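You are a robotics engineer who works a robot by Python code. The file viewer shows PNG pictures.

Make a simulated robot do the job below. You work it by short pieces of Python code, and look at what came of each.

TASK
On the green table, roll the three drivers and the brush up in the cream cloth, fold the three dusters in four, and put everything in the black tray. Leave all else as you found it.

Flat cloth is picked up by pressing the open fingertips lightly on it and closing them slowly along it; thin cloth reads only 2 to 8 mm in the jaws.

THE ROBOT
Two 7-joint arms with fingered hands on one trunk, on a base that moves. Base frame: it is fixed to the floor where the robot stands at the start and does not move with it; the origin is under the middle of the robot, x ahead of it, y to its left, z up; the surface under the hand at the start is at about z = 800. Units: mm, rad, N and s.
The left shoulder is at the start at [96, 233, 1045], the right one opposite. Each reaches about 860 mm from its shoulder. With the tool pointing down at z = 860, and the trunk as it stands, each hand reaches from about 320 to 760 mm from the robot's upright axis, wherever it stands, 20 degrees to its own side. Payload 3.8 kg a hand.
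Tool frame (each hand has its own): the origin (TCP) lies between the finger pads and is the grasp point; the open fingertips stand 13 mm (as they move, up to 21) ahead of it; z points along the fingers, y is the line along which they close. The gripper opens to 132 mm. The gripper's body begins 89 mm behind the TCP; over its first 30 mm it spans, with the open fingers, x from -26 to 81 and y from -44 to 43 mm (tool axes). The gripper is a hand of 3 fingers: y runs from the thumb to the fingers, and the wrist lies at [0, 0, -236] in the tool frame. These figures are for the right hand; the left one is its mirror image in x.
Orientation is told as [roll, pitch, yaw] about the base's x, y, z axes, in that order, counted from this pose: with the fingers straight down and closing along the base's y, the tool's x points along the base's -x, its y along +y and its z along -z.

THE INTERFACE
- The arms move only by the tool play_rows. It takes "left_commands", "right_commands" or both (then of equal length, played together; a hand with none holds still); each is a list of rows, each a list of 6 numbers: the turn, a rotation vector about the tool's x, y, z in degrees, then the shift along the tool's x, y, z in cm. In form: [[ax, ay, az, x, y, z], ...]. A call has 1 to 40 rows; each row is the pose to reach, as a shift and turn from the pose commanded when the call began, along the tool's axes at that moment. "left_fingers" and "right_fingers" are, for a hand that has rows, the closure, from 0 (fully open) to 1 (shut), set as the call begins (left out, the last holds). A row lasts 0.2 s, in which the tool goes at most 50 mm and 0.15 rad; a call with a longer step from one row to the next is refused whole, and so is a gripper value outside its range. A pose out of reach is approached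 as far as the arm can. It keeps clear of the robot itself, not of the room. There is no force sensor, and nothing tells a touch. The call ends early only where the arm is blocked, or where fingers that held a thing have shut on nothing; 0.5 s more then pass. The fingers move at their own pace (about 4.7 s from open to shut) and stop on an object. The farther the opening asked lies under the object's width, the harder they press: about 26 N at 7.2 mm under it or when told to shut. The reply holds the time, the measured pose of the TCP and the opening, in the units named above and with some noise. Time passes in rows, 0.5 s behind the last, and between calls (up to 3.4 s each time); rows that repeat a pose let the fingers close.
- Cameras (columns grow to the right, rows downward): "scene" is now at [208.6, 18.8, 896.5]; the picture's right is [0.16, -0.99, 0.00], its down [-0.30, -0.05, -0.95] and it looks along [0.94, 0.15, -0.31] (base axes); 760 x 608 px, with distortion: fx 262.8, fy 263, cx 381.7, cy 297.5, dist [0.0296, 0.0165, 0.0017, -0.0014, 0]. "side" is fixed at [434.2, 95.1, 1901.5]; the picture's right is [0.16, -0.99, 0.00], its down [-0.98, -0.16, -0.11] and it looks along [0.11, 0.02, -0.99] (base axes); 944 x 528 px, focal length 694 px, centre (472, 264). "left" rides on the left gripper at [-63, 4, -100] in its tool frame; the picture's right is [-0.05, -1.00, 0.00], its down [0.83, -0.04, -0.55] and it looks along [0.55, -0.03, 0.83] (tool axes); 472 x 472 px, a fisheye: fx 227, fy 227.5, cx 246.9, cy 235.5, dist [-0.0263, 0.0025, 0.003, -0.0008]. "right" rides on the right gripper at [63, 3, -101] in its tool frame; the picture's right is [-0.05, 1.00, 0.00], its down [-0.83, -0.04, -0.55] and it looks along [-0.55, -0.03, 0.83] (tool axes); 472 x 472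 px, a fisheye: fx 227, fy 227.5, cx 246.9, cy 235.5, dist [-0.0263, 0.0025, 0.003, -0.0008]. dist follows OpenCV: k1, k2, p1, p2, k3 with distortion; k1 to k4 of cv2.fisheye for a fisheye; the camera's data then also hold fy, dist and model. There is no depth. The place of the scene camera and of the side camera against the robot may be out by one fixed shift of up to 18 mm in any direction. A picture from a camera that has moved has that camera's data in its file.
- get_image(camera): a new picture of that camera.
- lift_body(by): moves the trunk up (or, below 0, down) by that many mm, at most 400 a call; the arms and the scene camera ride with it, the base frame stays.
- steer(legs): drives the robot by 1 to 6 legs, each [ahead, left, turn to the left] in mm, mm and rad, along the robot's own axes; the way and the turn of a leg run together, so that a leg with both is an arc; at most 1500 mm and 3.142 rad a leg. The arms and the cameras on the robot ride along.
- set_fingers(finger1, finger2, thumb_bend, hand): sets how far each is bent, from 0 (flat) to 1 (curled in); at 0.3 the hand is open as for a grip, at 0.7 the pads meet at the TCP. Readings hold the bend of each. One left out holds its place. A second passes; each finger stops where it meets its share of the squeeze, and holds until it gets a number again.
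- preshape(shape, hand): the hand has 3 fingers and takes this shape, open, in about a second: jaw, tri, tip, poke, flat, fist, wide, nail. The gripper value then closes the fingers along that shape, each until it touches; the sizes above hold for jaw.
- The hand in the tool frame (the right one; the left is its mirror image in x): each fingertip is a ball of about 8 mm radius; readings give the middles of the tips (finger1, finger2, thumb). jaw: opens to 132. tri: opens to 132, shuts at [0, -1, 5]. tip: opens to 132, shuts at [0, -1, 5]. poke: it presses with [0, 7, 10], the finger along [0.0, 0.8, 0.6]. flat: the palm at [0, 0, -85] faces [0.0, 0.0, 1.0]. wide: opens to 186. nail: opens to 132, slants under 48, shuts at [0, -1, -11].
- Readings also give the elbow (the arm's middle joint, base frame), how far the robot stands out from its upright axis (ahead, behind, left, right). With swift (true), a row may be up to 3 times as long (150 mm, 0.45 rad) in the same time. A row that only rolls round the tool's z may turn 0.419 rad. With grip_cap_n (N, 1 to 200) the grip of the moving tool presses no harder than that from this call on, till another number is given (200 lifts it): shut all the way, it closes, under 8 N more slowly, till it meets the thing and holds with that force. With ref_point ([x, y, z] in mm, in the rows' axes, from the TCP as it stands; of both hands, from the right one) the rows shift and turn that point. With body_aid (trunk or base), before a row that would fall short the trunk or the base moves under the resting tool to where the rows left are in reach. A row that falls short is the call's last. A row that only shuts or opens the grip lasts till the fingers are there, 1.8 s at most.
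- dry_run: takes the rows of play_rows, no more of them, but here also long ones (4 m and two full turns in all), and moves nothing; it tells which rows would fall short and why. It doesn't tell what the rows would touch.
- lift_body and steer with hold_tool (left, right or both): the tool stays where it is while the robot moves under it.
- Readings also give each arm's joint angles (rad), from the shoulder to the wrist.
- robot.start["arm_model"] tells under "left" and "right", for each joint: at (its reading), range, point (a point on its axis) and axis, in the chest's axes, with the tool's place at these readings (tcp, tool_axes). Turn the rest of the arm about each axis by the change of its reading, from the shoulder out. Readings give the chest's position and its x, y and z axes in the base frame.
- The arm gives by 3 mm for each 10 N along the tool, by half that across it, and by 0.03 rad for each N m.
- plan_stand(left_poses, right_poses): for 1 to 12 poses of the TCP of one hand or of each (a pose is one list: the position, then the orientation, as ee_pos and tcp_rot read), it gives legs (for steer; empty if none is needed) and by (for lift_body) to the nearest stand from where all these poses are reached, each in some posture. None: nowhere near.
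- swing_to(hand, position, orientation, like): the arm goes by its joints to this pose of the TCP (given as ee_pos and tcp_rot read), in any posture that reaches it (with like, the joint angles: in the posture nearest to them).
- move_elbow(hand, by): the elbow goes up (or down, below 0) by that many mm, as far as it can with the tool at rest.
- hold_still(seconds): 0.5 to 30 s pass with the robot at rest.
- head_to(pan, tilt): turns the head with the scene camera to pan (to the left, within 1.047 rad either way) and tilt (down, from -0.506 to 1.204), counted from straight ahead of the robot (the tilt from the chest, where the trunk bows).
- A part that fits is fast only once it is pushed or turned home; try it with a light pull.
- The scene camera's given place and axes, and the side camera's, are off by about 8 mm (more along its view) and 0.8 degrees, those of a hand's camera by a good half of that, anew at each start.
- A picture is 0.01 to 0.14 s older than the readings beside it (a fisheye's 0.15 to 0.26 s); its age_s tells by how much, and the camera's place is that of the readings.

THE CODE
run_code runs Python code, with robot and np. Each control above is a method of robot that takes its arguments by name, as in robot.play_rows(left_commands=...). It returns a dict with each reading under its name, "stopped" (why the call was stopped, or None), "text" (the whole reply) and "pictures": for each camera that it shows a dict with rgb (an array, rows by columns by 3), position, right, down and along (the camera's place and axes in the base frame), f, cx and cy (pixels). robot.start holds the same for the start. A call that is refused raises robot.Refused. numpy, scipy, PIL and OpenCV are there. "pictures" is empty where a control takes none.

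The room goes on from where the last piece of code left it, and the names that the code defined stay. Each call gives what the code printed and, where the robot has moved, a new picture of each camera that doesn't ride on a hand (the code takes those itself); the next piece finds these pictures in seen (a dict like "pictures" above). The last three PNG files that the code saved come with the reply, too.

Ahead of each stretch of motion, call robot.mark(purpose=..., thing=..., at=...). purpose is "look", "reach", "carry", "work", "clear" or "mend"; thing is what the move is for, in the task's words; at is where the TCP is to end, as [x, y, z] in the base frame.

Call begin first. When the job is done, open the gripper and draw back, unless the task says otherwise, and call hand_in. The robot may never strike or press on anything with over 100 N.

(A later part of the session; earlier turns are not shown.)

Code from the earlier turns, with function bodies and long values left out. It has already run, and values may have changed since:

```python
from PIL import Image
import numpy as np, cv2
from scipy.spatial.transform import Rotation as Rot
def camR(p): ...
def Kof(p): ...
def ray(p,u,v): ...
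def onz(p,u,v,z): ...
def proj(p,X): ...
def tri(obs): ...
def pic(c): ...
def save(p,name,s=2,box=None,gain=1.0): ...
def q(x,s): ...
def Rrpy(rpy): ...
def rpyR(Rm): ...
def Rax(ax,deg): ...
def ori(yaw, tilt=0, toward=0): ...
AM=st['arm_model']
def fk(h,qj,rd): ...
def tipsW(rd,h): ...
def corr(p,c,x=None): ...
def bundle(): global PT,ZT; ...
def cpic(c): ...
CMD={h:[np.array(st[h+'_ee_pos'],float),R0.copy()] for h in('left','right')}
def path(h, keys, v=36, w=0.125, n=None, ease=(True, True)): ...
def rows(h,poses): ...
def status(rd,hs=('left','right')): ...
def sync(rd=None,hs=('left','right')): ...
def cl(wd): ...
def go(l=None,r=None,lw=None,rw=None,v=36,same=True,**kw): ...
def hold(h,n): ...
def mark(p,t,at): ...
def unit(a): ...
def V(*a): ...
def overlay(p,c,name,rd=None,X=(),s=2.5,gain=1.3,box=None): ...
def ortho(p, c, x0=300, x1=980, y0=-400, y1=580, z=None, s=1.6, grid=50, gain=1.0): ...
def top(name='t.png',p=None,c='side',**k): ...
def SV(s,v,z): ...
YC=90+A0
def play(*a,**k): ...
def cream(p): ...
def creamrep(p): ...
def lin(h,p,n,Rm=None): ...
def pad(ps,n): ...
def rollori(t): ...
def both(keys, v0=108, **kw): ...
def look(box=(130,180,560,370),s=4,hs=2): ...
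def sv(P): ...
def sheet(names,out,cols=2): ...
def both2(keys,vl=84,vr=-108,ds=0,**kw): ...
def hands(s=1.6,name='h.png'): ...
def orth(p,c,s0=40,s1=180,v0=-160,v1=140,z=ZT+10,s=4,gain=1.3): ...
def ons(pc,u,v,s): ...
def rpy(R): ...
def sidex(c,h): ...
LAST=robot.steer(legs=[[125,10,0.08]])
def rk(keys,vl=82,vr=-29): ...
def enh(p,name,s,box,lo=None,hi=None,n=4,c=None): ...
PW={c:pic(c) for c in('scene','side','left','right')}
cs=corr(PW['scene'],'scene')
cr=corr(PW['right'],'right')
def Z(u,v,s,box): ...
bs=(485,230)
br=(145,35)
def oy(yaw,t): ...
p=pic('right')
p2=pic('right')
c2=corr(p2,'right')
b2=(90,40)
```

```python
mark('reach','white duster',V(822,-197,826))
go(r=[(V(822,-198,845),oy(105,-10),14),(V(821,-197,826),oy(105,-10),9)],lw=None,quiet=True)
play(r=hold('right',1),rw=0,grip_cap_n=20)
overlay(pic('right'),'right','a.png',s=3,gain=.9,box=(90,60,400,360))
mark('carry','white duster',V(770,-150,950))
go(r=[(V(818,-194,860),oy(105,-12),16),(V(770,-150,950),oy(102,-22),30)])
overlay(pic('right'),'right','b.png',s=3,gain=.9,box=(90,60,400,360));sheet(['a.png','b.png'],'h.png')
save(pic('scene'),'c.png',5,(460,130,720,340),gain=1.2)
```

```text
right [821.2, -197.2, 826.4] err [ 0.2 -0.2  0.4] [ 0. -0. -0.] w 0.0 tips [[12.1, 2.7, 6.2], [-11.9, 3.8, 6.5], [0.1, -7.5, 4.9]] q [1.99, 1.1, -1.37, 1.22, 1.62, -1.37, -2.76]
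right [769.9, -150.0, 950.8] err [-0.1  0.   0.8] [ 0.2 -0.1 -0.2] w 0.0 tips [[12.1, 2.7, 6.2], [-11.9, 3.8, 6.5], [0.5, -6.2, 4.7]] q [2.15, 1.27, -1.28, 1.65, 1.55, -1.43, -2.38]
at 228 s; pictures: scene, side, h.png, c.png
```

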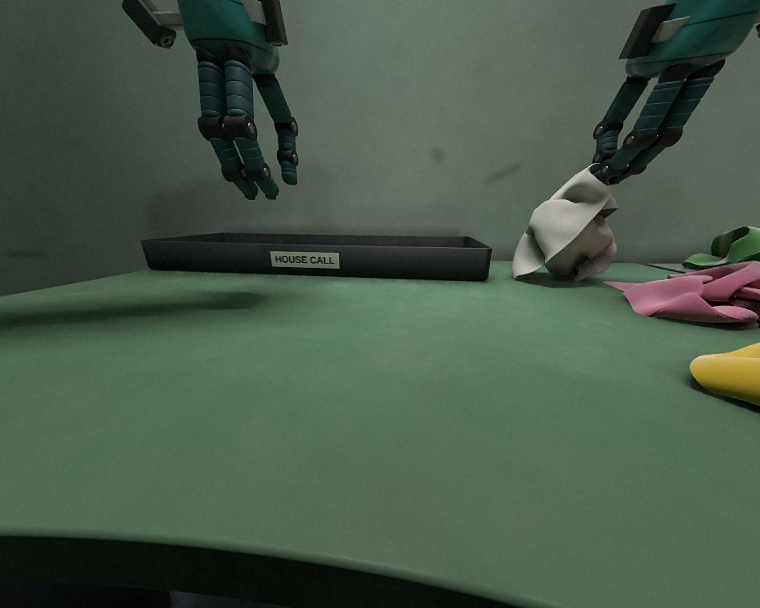

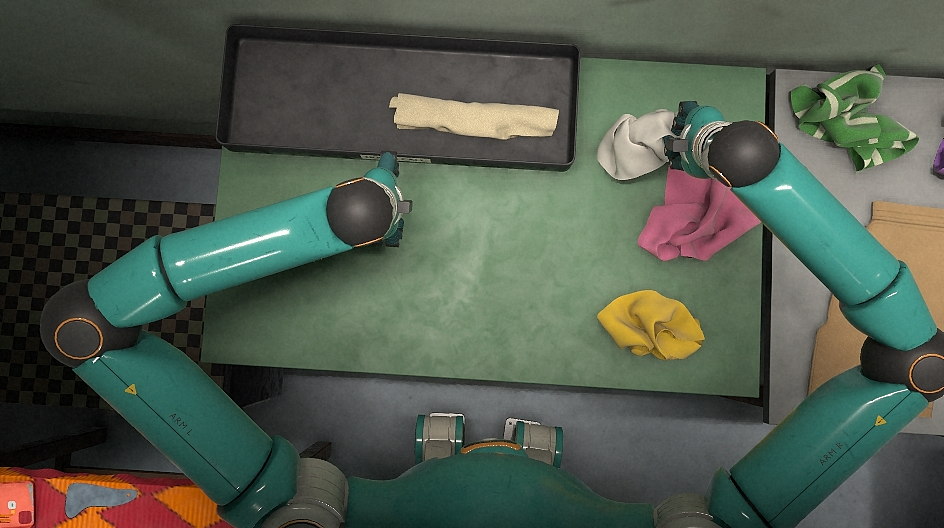

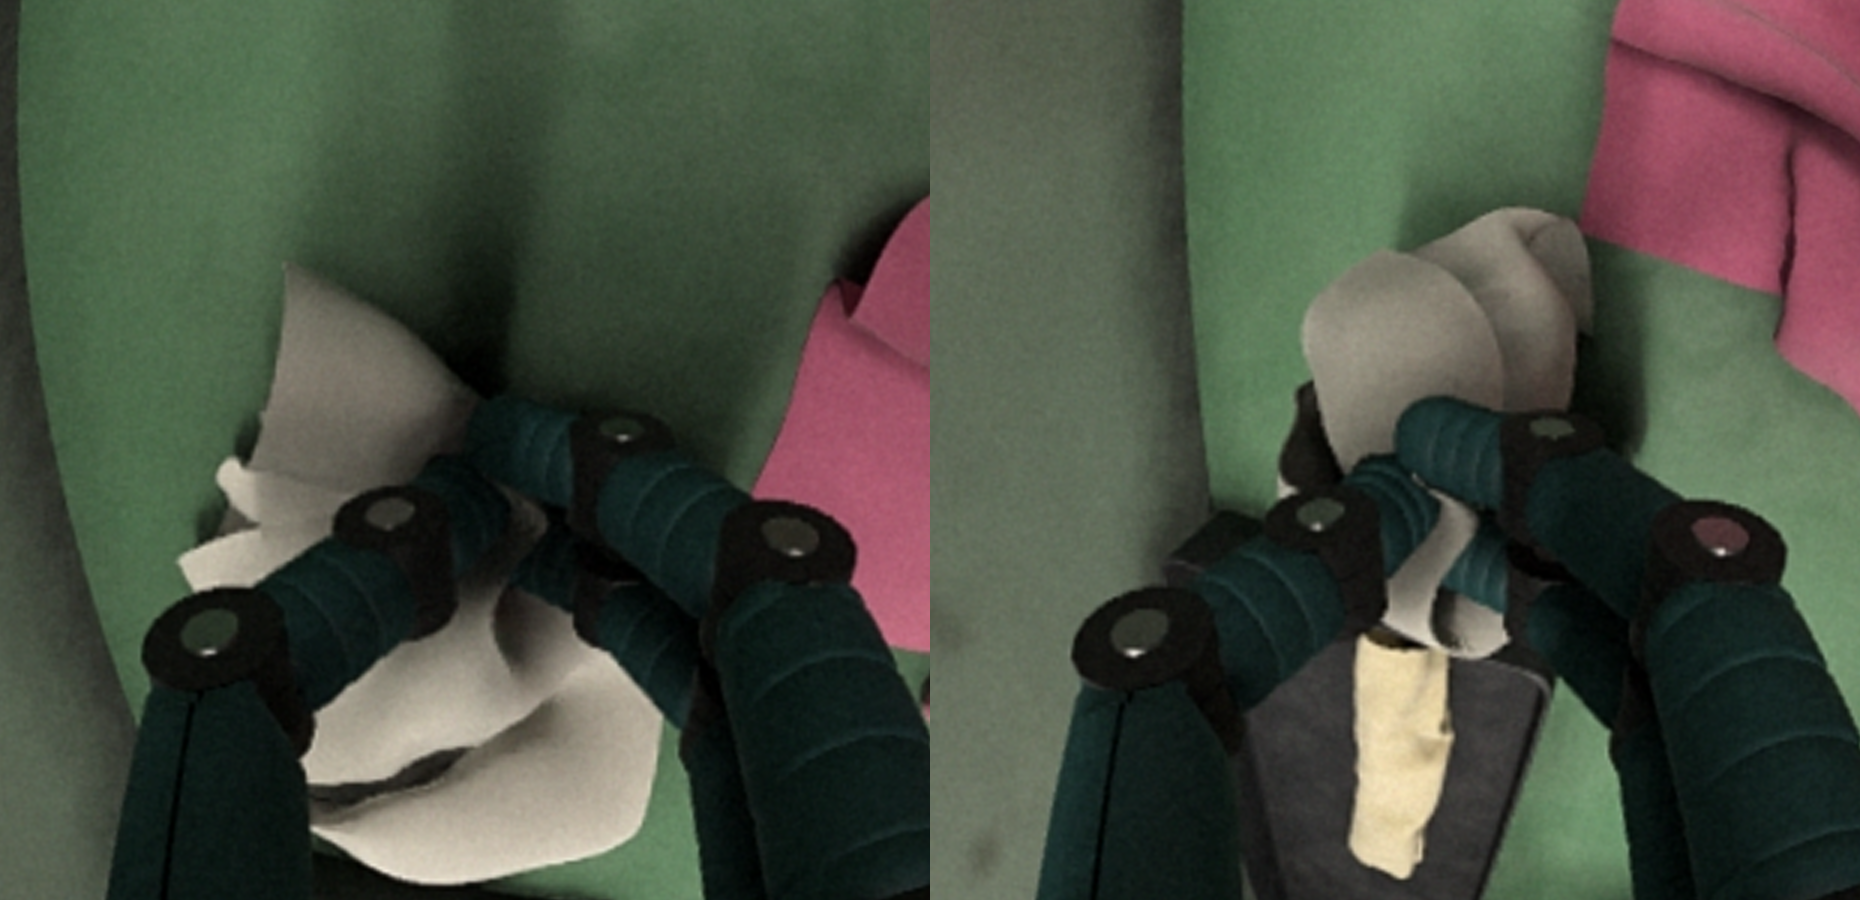

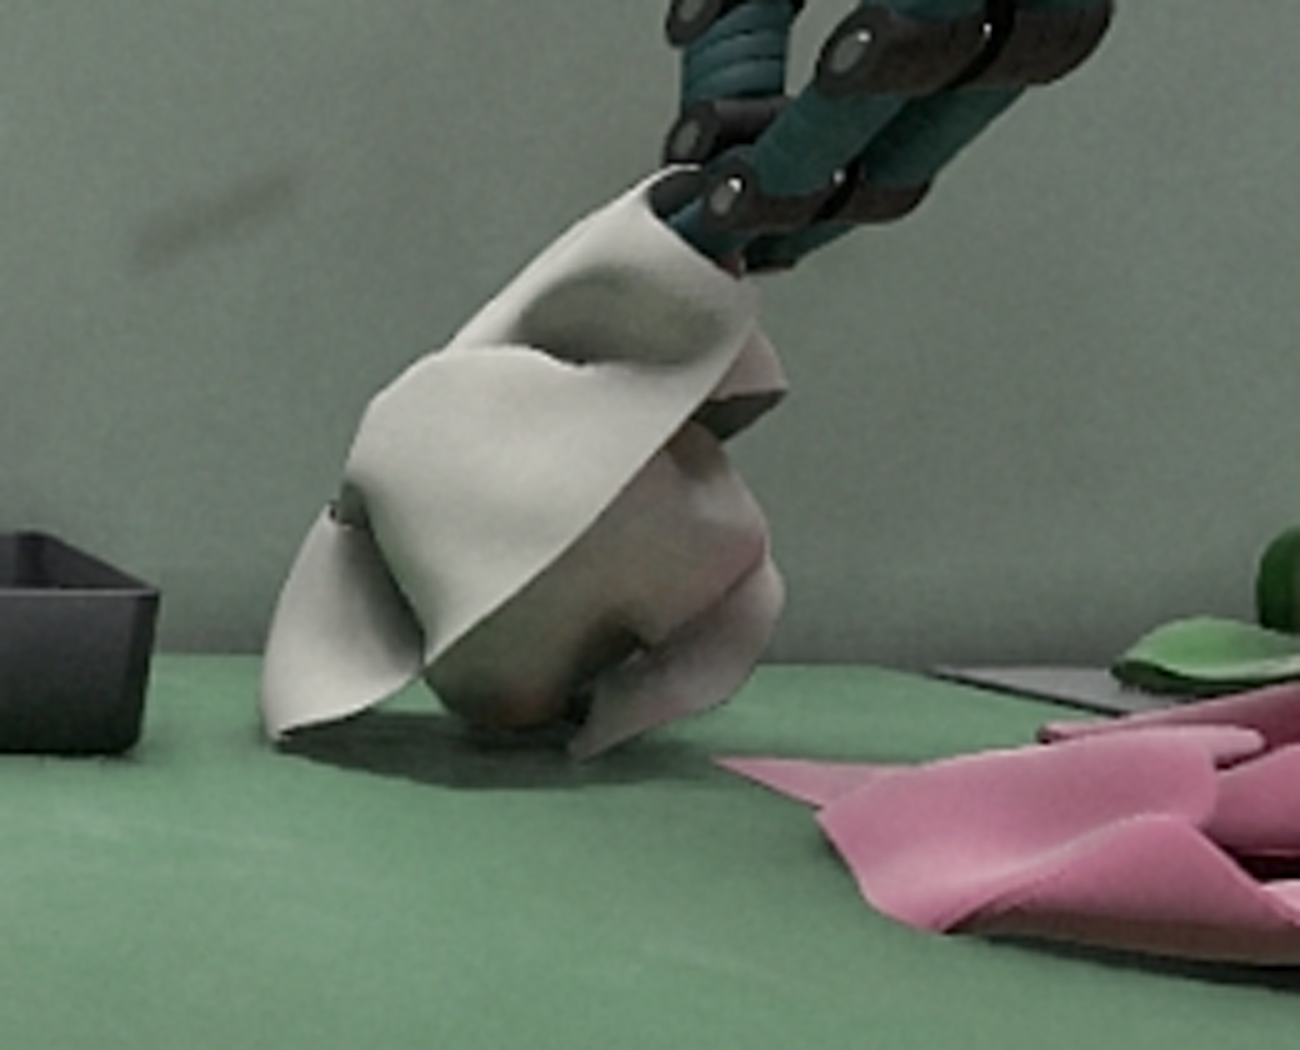

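```python
mark('carry','white duster',V(620,10,1125))
kw=dict(r=[(V(745,-130,1050),oy(100,-32),36),(V(690,-60,1115),oy(97,-42),36),(V(620,10,1125),oy(YC,-48),30)])
o=go(**kw,dry=True)
if 'every row' in o['text']: go(**kw)
save(pic('scene'),'c.png',3,(250,0,620,380),gain=1.3);hands(s=2)
```

```text
every row is in reach
right fingertips at the last pose, as now bent (base frame): [[624.0, -2.0, 1120.0], [622.0, 22.0, 1117.0], [628.0, 11.0, 1126.0]]
right [619.8, 9.7, 1125.5] err [-0.2 -0.3  0.5] [ 0.2  0.2 -0. ] w 0.0 tips [[12.1, 2.7, 6.2], [-11.9, 3.8, 6.5], [0.5, -6.2, 4.7]] q [2.62, 0.99, -1.2, 2.04, 1.44, -1.76, -1.55]
at 233 s; pictures: scene, side, c.png, h.png
```

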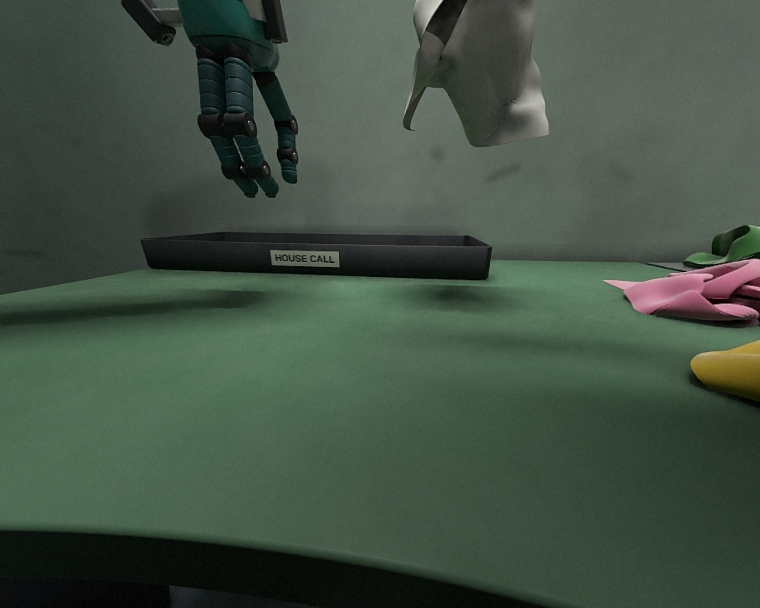

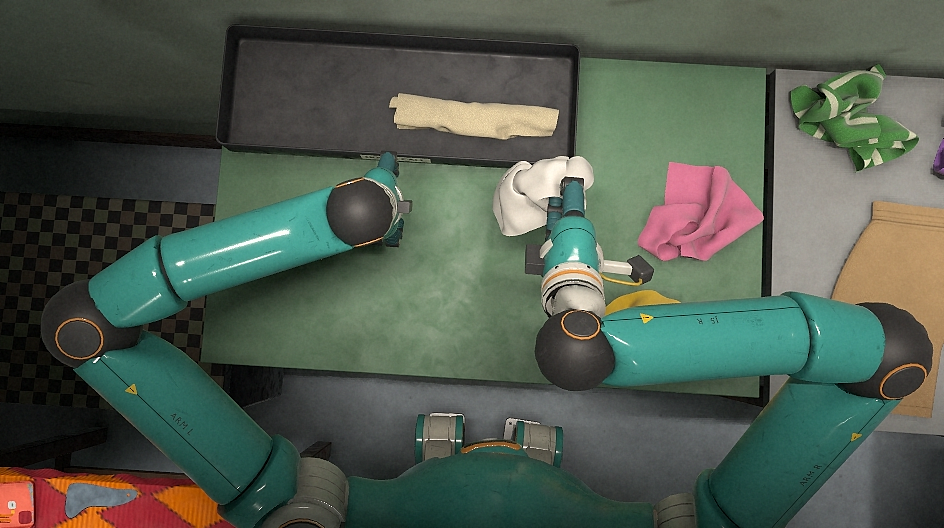

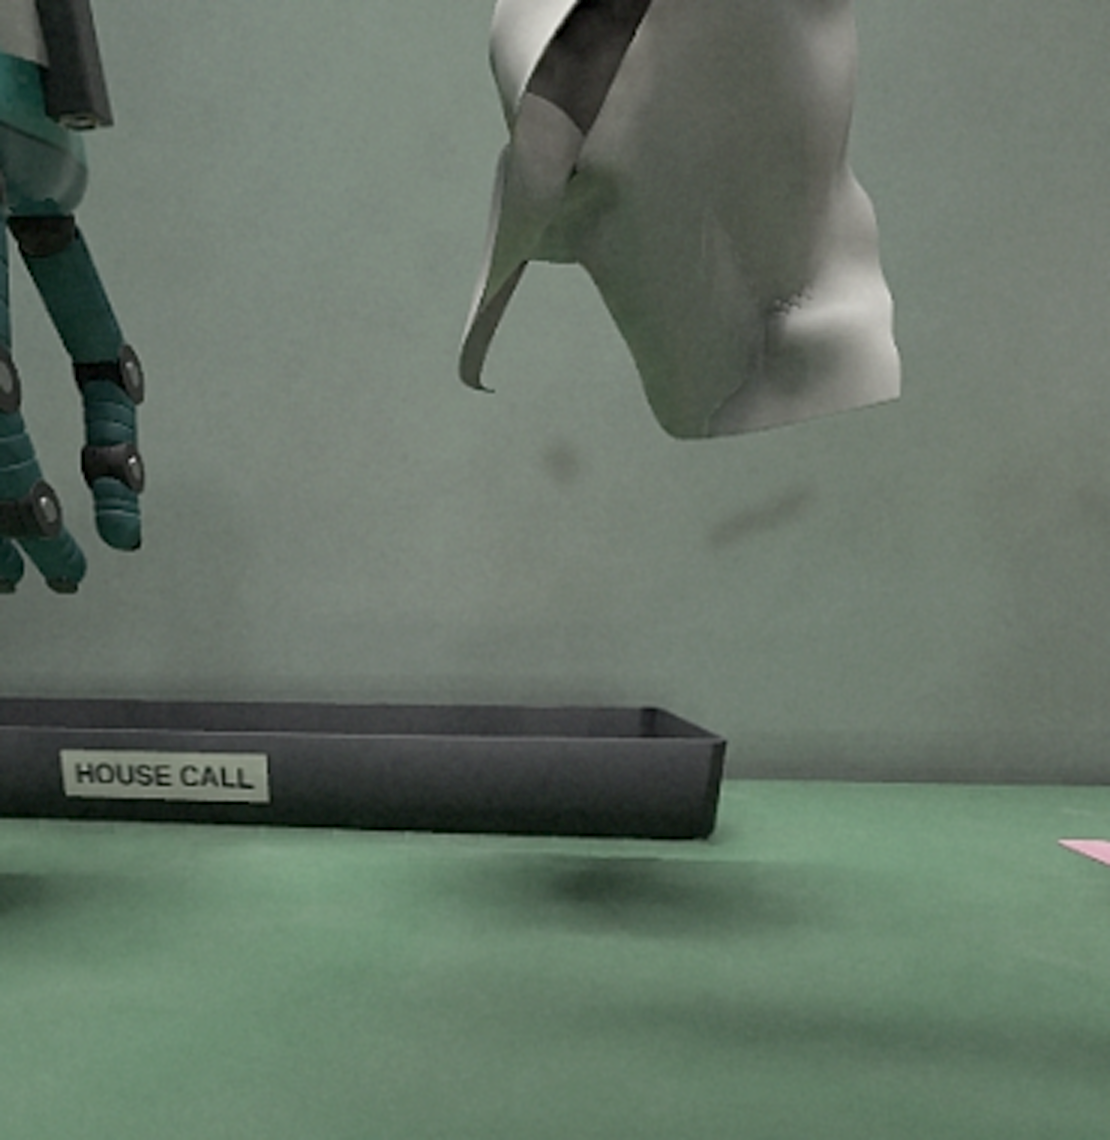

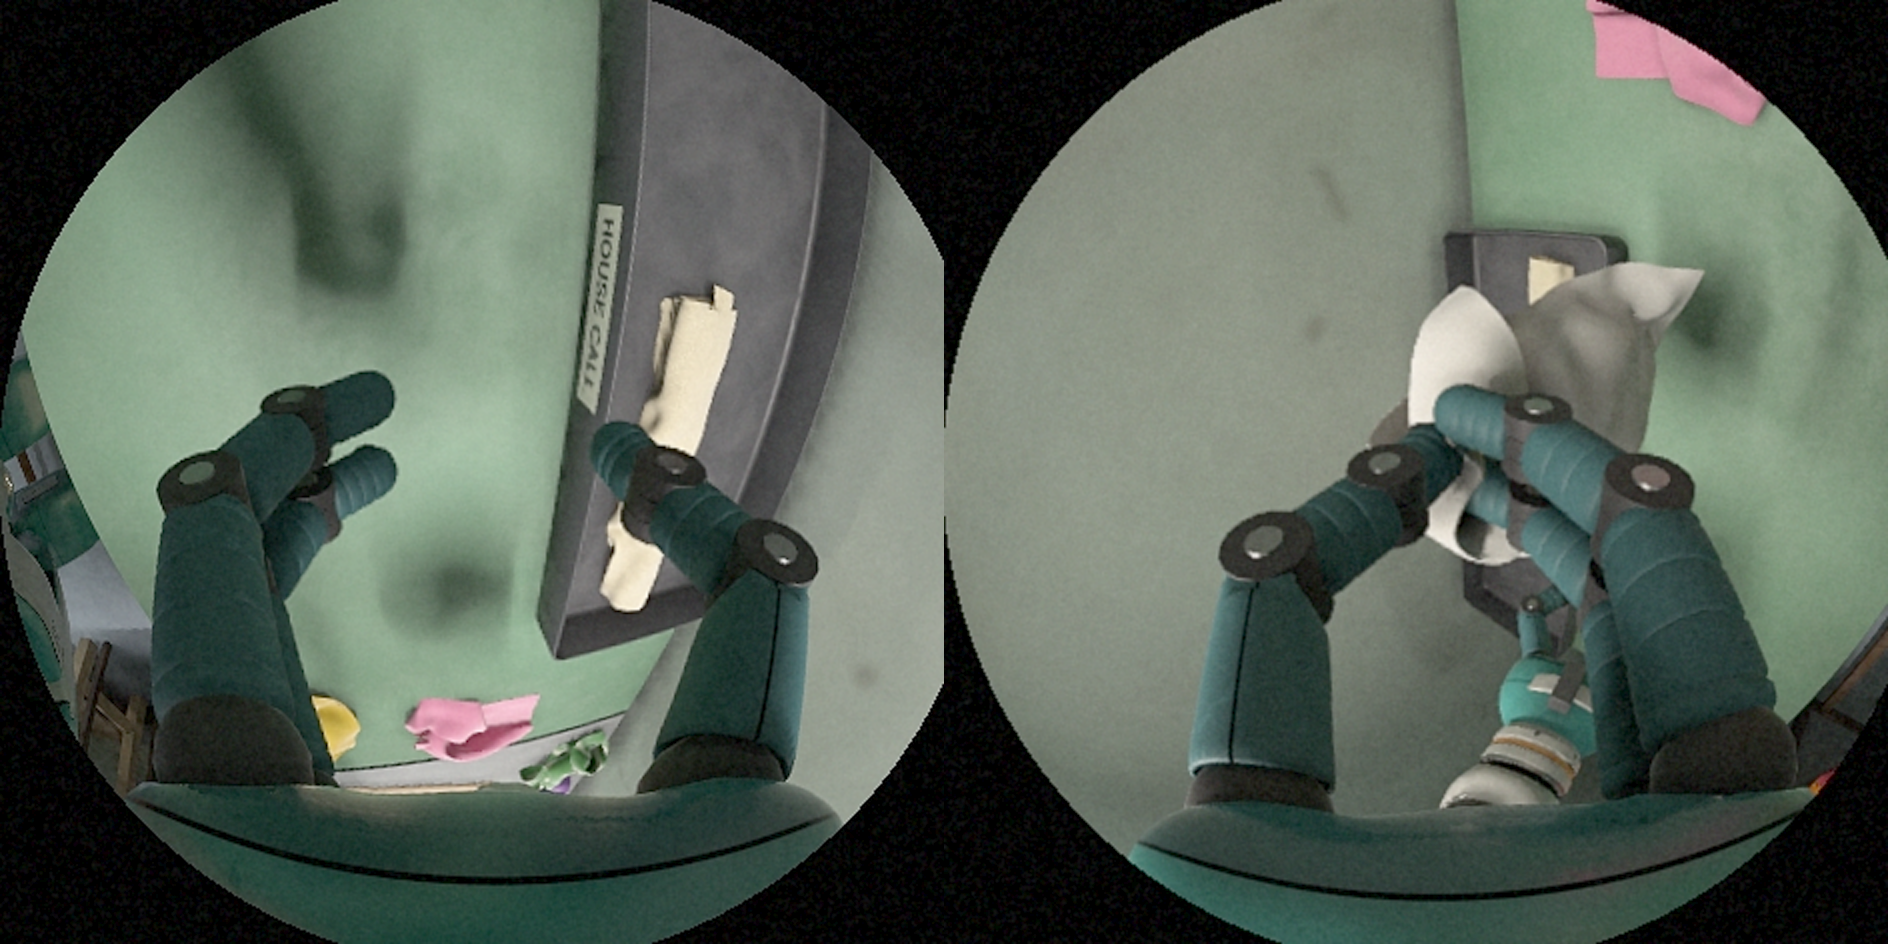

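```python
mark('look','white duster',CMD['right'][0])
LAST=robot.head_to(pan=0.0,tilt=-0.05)
p=pic('scene');enh(p,'c.png',5,(340,40,560,260),c='scene',lo=0)
enh(pic('side'),'s.png',8,(480,140,620,260),c='side')
enh(pic('right'),'r.png',6,(190,110,400,310),c='right')
```

```text
at 234 s; pictures: scene, side, c.png, s.png, r.png
```

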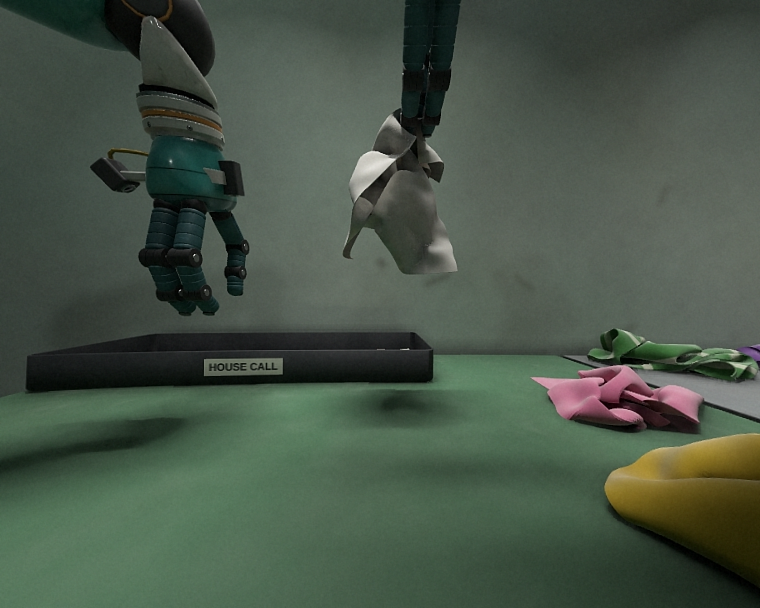

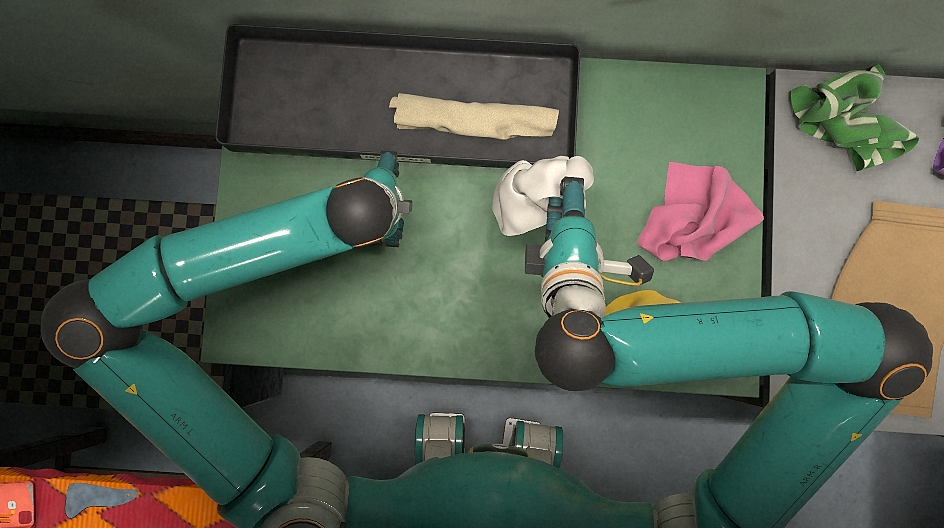

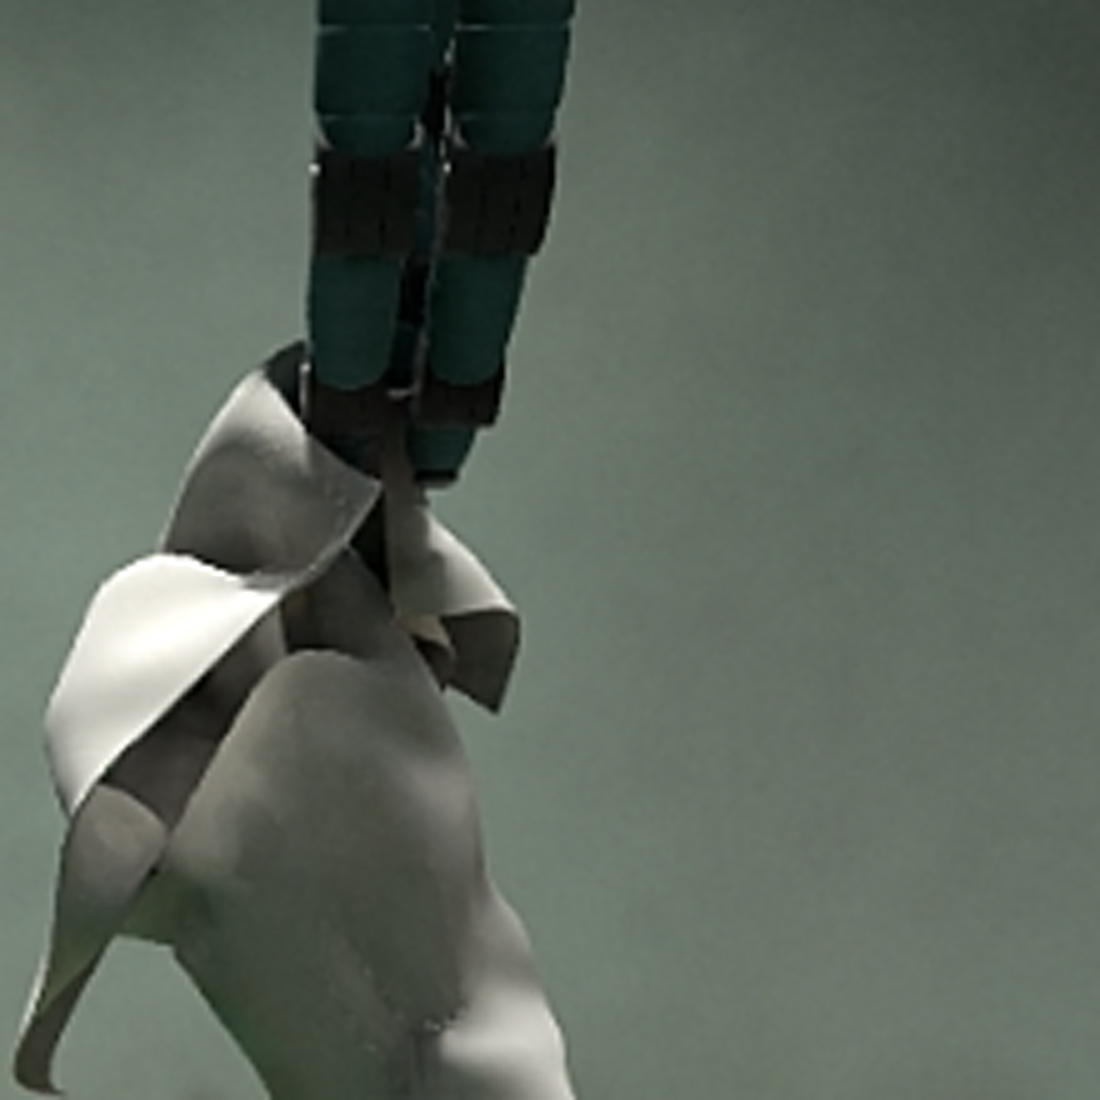

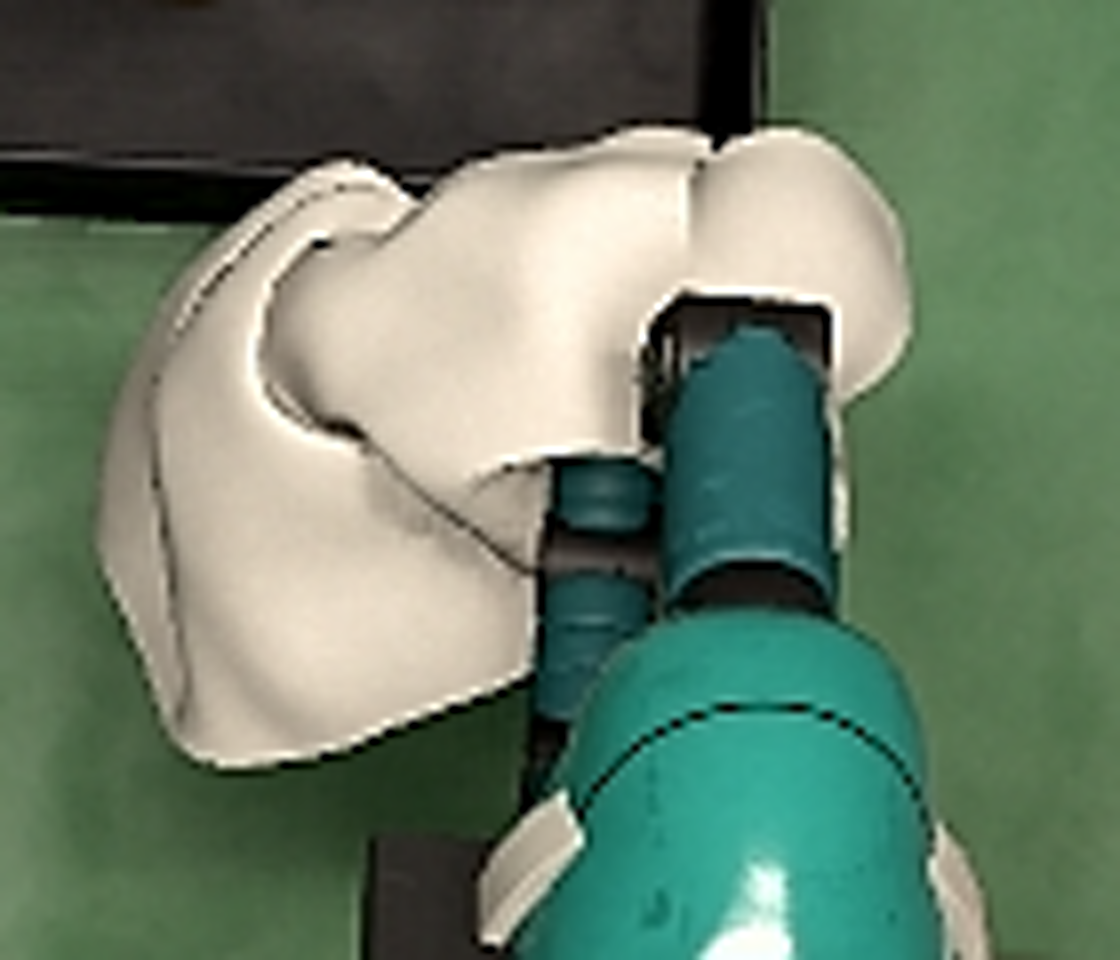

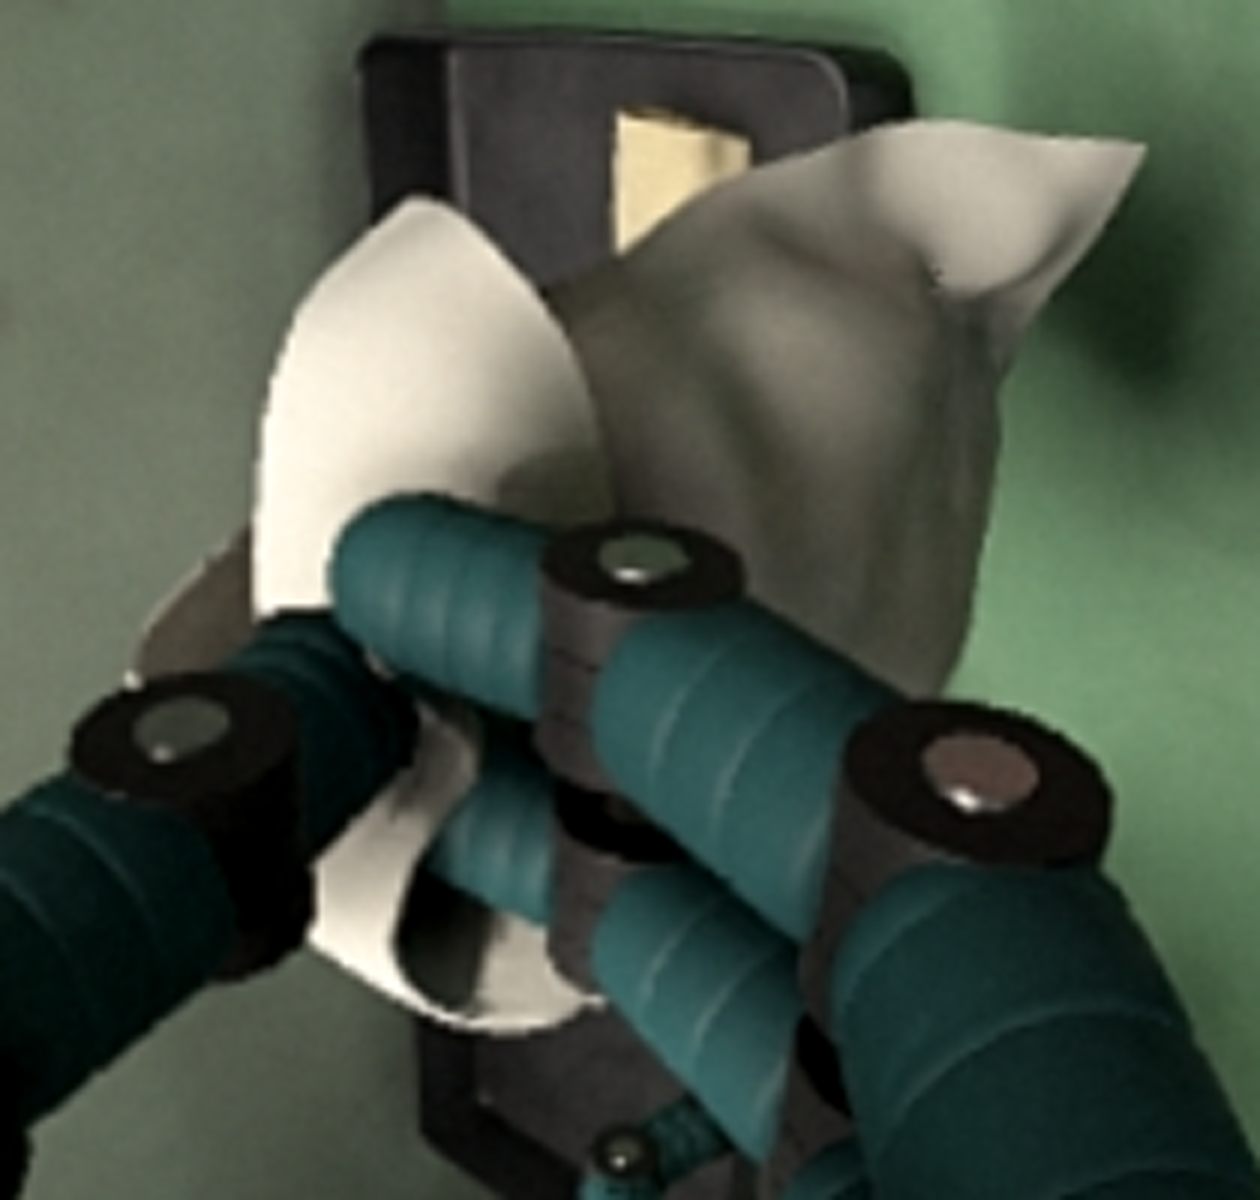

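```python
PW={c:pic(c) for c in('scene','side','left','right')};cs=corr(PW['scene'],'scene');cr=corr(PW['right'],'right');cd=corr(PW['side'],'side')
print(cs['position'])
enh(PW['scene'],'c.png',9,(335,170,475,285),c='scene',lo=0)
D_,e=tri([(cs,456.7,270.5),(cr,*Z(1145,146,6,(190,110)))]);print('D',D_,e)
print('lobe',tri([(cs,*Z(518,612,5,(340,40))),(cr,*Z(420,197,6,(190,110)))]))
print('arch',tri([(cs,*Z(75,815,5,(340,40))),(cd,*Z(190,755,8,(480,140)))]))
for x in (580,600,620,640):
    o,d=ray(cs,344,254);A_=o+d*(x-o[0])/d[0];o,d=ray(cs,403,272);C_=o+d*(x-o[0])/d[0];print(A_,(proj(cd,A_)[0]-(480,140))*8,C_,(proj(cr,C_)[0]-(190,110))*6)
print(robot.start['arm_model']['left'])
```

```text
[329.4  25.3 936.6]
D [614.8 -32.8 964.1] [1.1043090805331475, 1.104309080533146]
lobe (array([ 651.1,  -25.4, 1096.4]), [0.862446154639426, 0.8624461546394241])
arch (array([ 575.5,   70.2, 1024.3]), [1.183954907697511, 1.1839549076974498])
[580.   80.1 976.9] [125.8 758.4] [580.   23.3 959.4] [1261.3  511.5]
[600.   84.4 980.1] [119.3 634.7] [600.   23.1 961.2] [1161.  468.]
[620.   88.8 983.3] [112.8 510.8] [620.  23. 963.] [1060.9  427.5]
[640.   93.2 986.5] [106.2 386.6] [640.   22.8 964.8] [962.5 390.2]
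(h, qj, rd)
{'at': [2.31902, 1.51634, -1.50098, 1.6249, -1.24913, 1.71287, -0.95574], 'range': [[-1.15192, 2.96706], [-0.40143, 2.56563], [-2.56563, 2.56563], [0.03491, 2.51327], [-2.86234, 2.86234], [-2.00713, 2.00713], [-3.00197, 3.00197]], 'point': [[20.0, 173.9, 0.0], [35.0, 232.8, 32.7], [59.6, 312.7, 81.4], [135.8, 483.3, 211.2], [203.8, 451.9, 277.1], [330.0, 334.9, 383.7], [357.7, 335.0, 336.2]], 'axis': [[0.0, -0.9553, -0.2955], [-0.6803, -0.2166, 0.7002], [-0.2544, -0.8262, -0.5027], [0.7266, 0.1798, -0.6631], [-0.6236, 0.5778, -0.5266], [0.5034, 0.8122, 0.295], [-0.5038, -0.0015, 0.8638]], 'slides': [False, False, False, False, False, False, False], 'tcp': [449.0, 335.3, 179.5], 'tool_axes': [[-0.8638, 0.008, -0.5038], [0.0061, 1.0, 0.0053], [0.5038, 0.0015, -0.8638]]}
at 234 s; pictures: c.png
```

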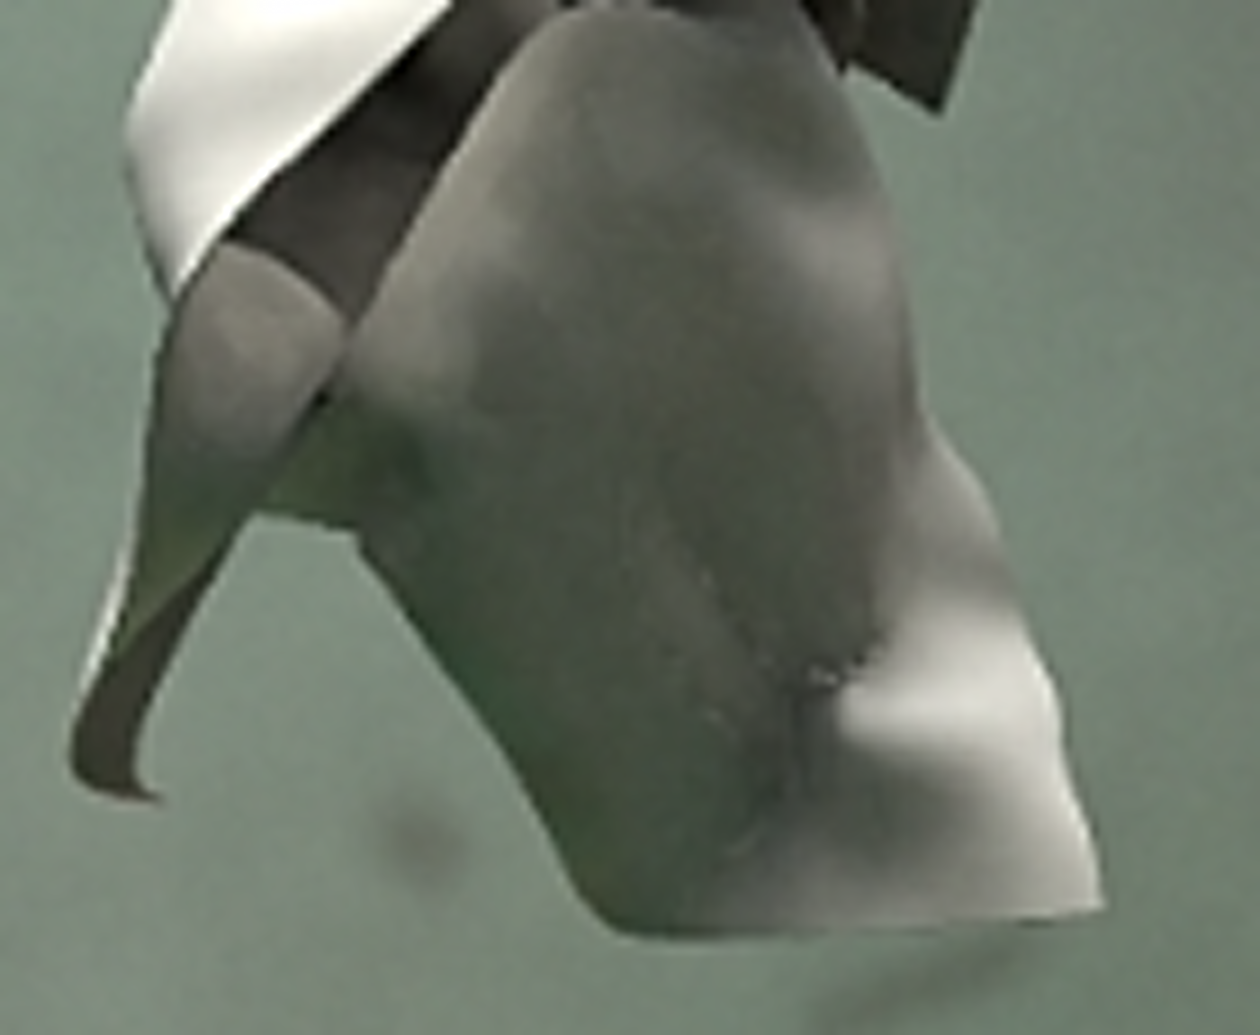

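```python
def zy(z,y):
    z=unit(np.array(z,float));y=np.array(y,float);y=unit(y-z*(y@z));return np.c_[np.cross(y,z),y,z]
def azel(a,e): a,e=np.radians([a,e]);return V(np.cos(e)*np.cos(a),np.cos(e)*np.sin(a),np.sin(e))
def ik(h,P,R,q0,rd=None,it=200):
    rd=rd or LAST;qj=np.array(q0,float);rg=np.array(AM[h]['range'])
    for _ in range(it):
        p,Rk,pts,axs=fk(h,qj,rd);e=np.r_[(P-p)/300,Rot.from_matrix(R@Rk.T).as_rotvec()]
        if np.linalg.norm(e)<1e-4:break
        J=np.r_[np.cross(axs,p-pts).T/300,axs.T];dq=J.T@np.linalg.solve(J@J.T+1e-3*np.eye(6),e);dq*=min(1,.2/np.abs(dq).max());qj=np.clip(qj+dq,rg[:,0],rg[:,1])
    return qj,np.linalg.norm(e),pts
def trace(h,ps,every=3):
    qj=LAST[h+'_joint angles']
    for i,(P,R) in enumerate(ps):
        qj,e,pts=ik(h,P,R,qj)
        if i%every==every-1 or i==len(ps)-1: print(i,np.round(qj,2).tolist(),round(e,3),'elbow',np.round(pts[3]),'wrist',np.round(pts[5]))
RA=zy(azel(-42,18),azel(-132,0));A_=V(630,85,1055)
kw=dict(l=[(V(590,170,990),zy(azel(-35,-35),azel(-155,0)),36),(A_-RA[:,2]*55,RA,30)],r=[(V(645,10,1195),None,14)])
o=go(**kw,dry=True);trace('left',path('left',kw['l']))
```

```text
left hand would fall short: row 11, 12, 13, 14, 15, 16, 17, 18, 19 (row 11: joint 4 at its end (1 is at the shoulder); short by 4.0 mm and 0.052 rad; another posture of the arm reaches the last pose; with body_aid the robot looks for a place from which the rows are in reach)
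left fingertips at the last pose, as now bent (base frame): [[575.0, 88.0, 1028.0], [568.0, 93.0, 1051.0], [618.0, 144.0, 1039.0]]
right fingertips at the last pose, as now bent (base frame): [[649.0, -2.0, 1190.0], [647.0, 22.0, 1187.0], [653.0, 11.0, 1196.0]]
2 [2.49, 1.45, -1.62, 2.16, -1.43, 1.25, 1.39] 0.0 elbow [ 369.  500. 1174.] wrist [ 525.  245. 1167.]
5 [2.48, 1.6, -1.58, 2.34, -1.56, 1.03, 1.73] 0.0 elbow [ 332.  526. 1163.] wrist [ 477.  264. 1159.]
8 [2.41, 1.72, -1.56, 2.51, -1.86, 0.79, 2.13] 0.0 elbow [ 301.  544. 1148.] wrist [ 436.  278. 1132.]
11 [2.18, 1.8, -1.49, 2.51, -2.46, 0.52, 2.64] 0.191 elbow [ 278.  557. 1128.] wrist [ 441.  309. 1094.]
14 [0.87, 1.34, -0.22, 2.51, -2.77, 0.59, 2.57] 0.169 elbow [294. 558. 946.] wrist [ 435.  304. 1020.]
17 [0.74, 0.88, -0.17, 2.51, -2.85, 0.48, 2.27] 0.067 elbow [286. 487. 811.] wrist [430. 278. 969.]
18 [0.73, 0.81, -0.18, 2.51, -2.85, 0.45, 2.22] 0.039 elbow [283. 473. 795.] wrist [429. 272. 962.]
at 234 s; pictures: scene, side
```

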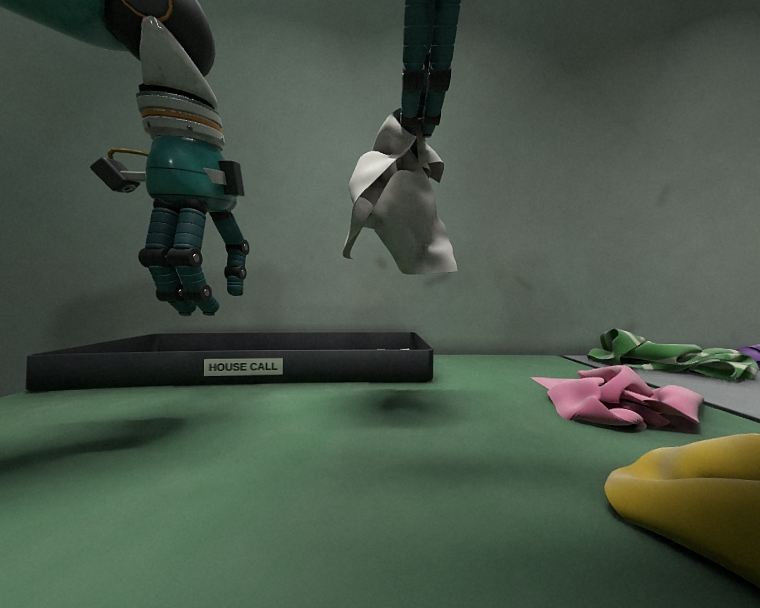

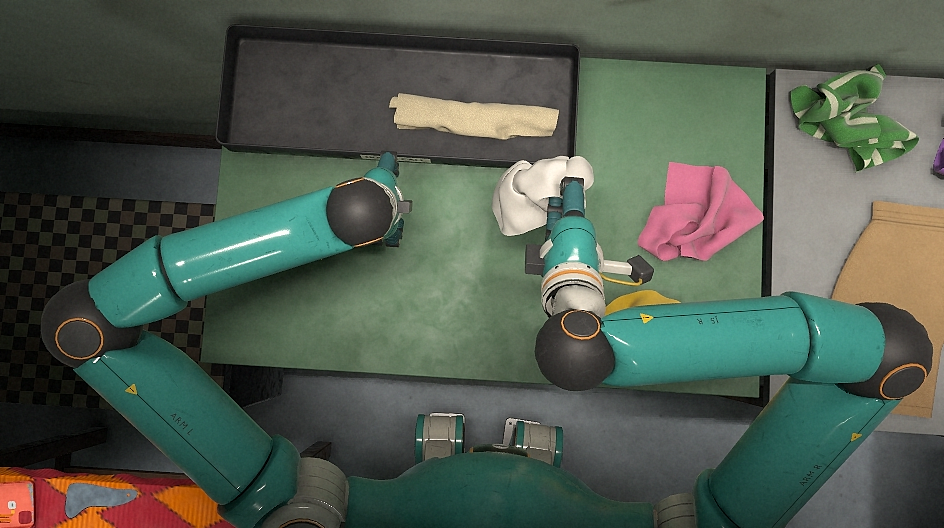

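```python
mark('reach','white duster',CMD['right'][0])
LAST=robot.steer(legs=[[-100,10,0]],hold_tool='both');sync(LAST);status(LAST);print(LAST['robot x, y, heading'],LAST['chest position'],LAST['left_elbow'],LAST['right_elbow'])
print(LAST['text'][:300])
```

```text
left [616.7, 230.9, 935.0] err [0. 0. 0.] [0. 0. 0.] w 52.8 tips [[-11.9, 34.6, 6.4], [12.4, 34.7, 4.7], [0.2, -36.3, 2.9]] q [2.4, 1.16, -1.63, 1.63, -1.41, 1.37, 0.97]
right [621.5, 9.7, 1124.7] err [0. 0. 0.] [0. 0. 0.] w 0.0 tips [[12.1, 2.7, 6.2], [-11.9, 3.8, 6.5], [0.5, -6.2, 4.7]] q [2.53, 0.97, -1.27, 1.78, 1.3, -1.61, -1.81]
[26.8, 16.2, 0.081] [75.1, 20.3, 1034.3] [343.1, 438.0, 1164.8] [406.9, -291.0, 1208.0]
clock: 236.6
left_ee_pos: [616.7, 230.9, 935.0]
left_tcp_rot: [-0.262, 0.005, 1.648]
left_grip_width: 52.8
left_shape: jaw
left_bend: [0.54, 0.54, 0.54]
left_fingertips: [[-11.9, 34.6, 6.4], [12.4, 34.7, 4.7], [0.2, -36.3, 2.9]]
left_joint angles: [2.403, 1.155, -1.632, 1.632, -1.407, 1.374, 0.974]
at 237 s; pictures: scene, side
```

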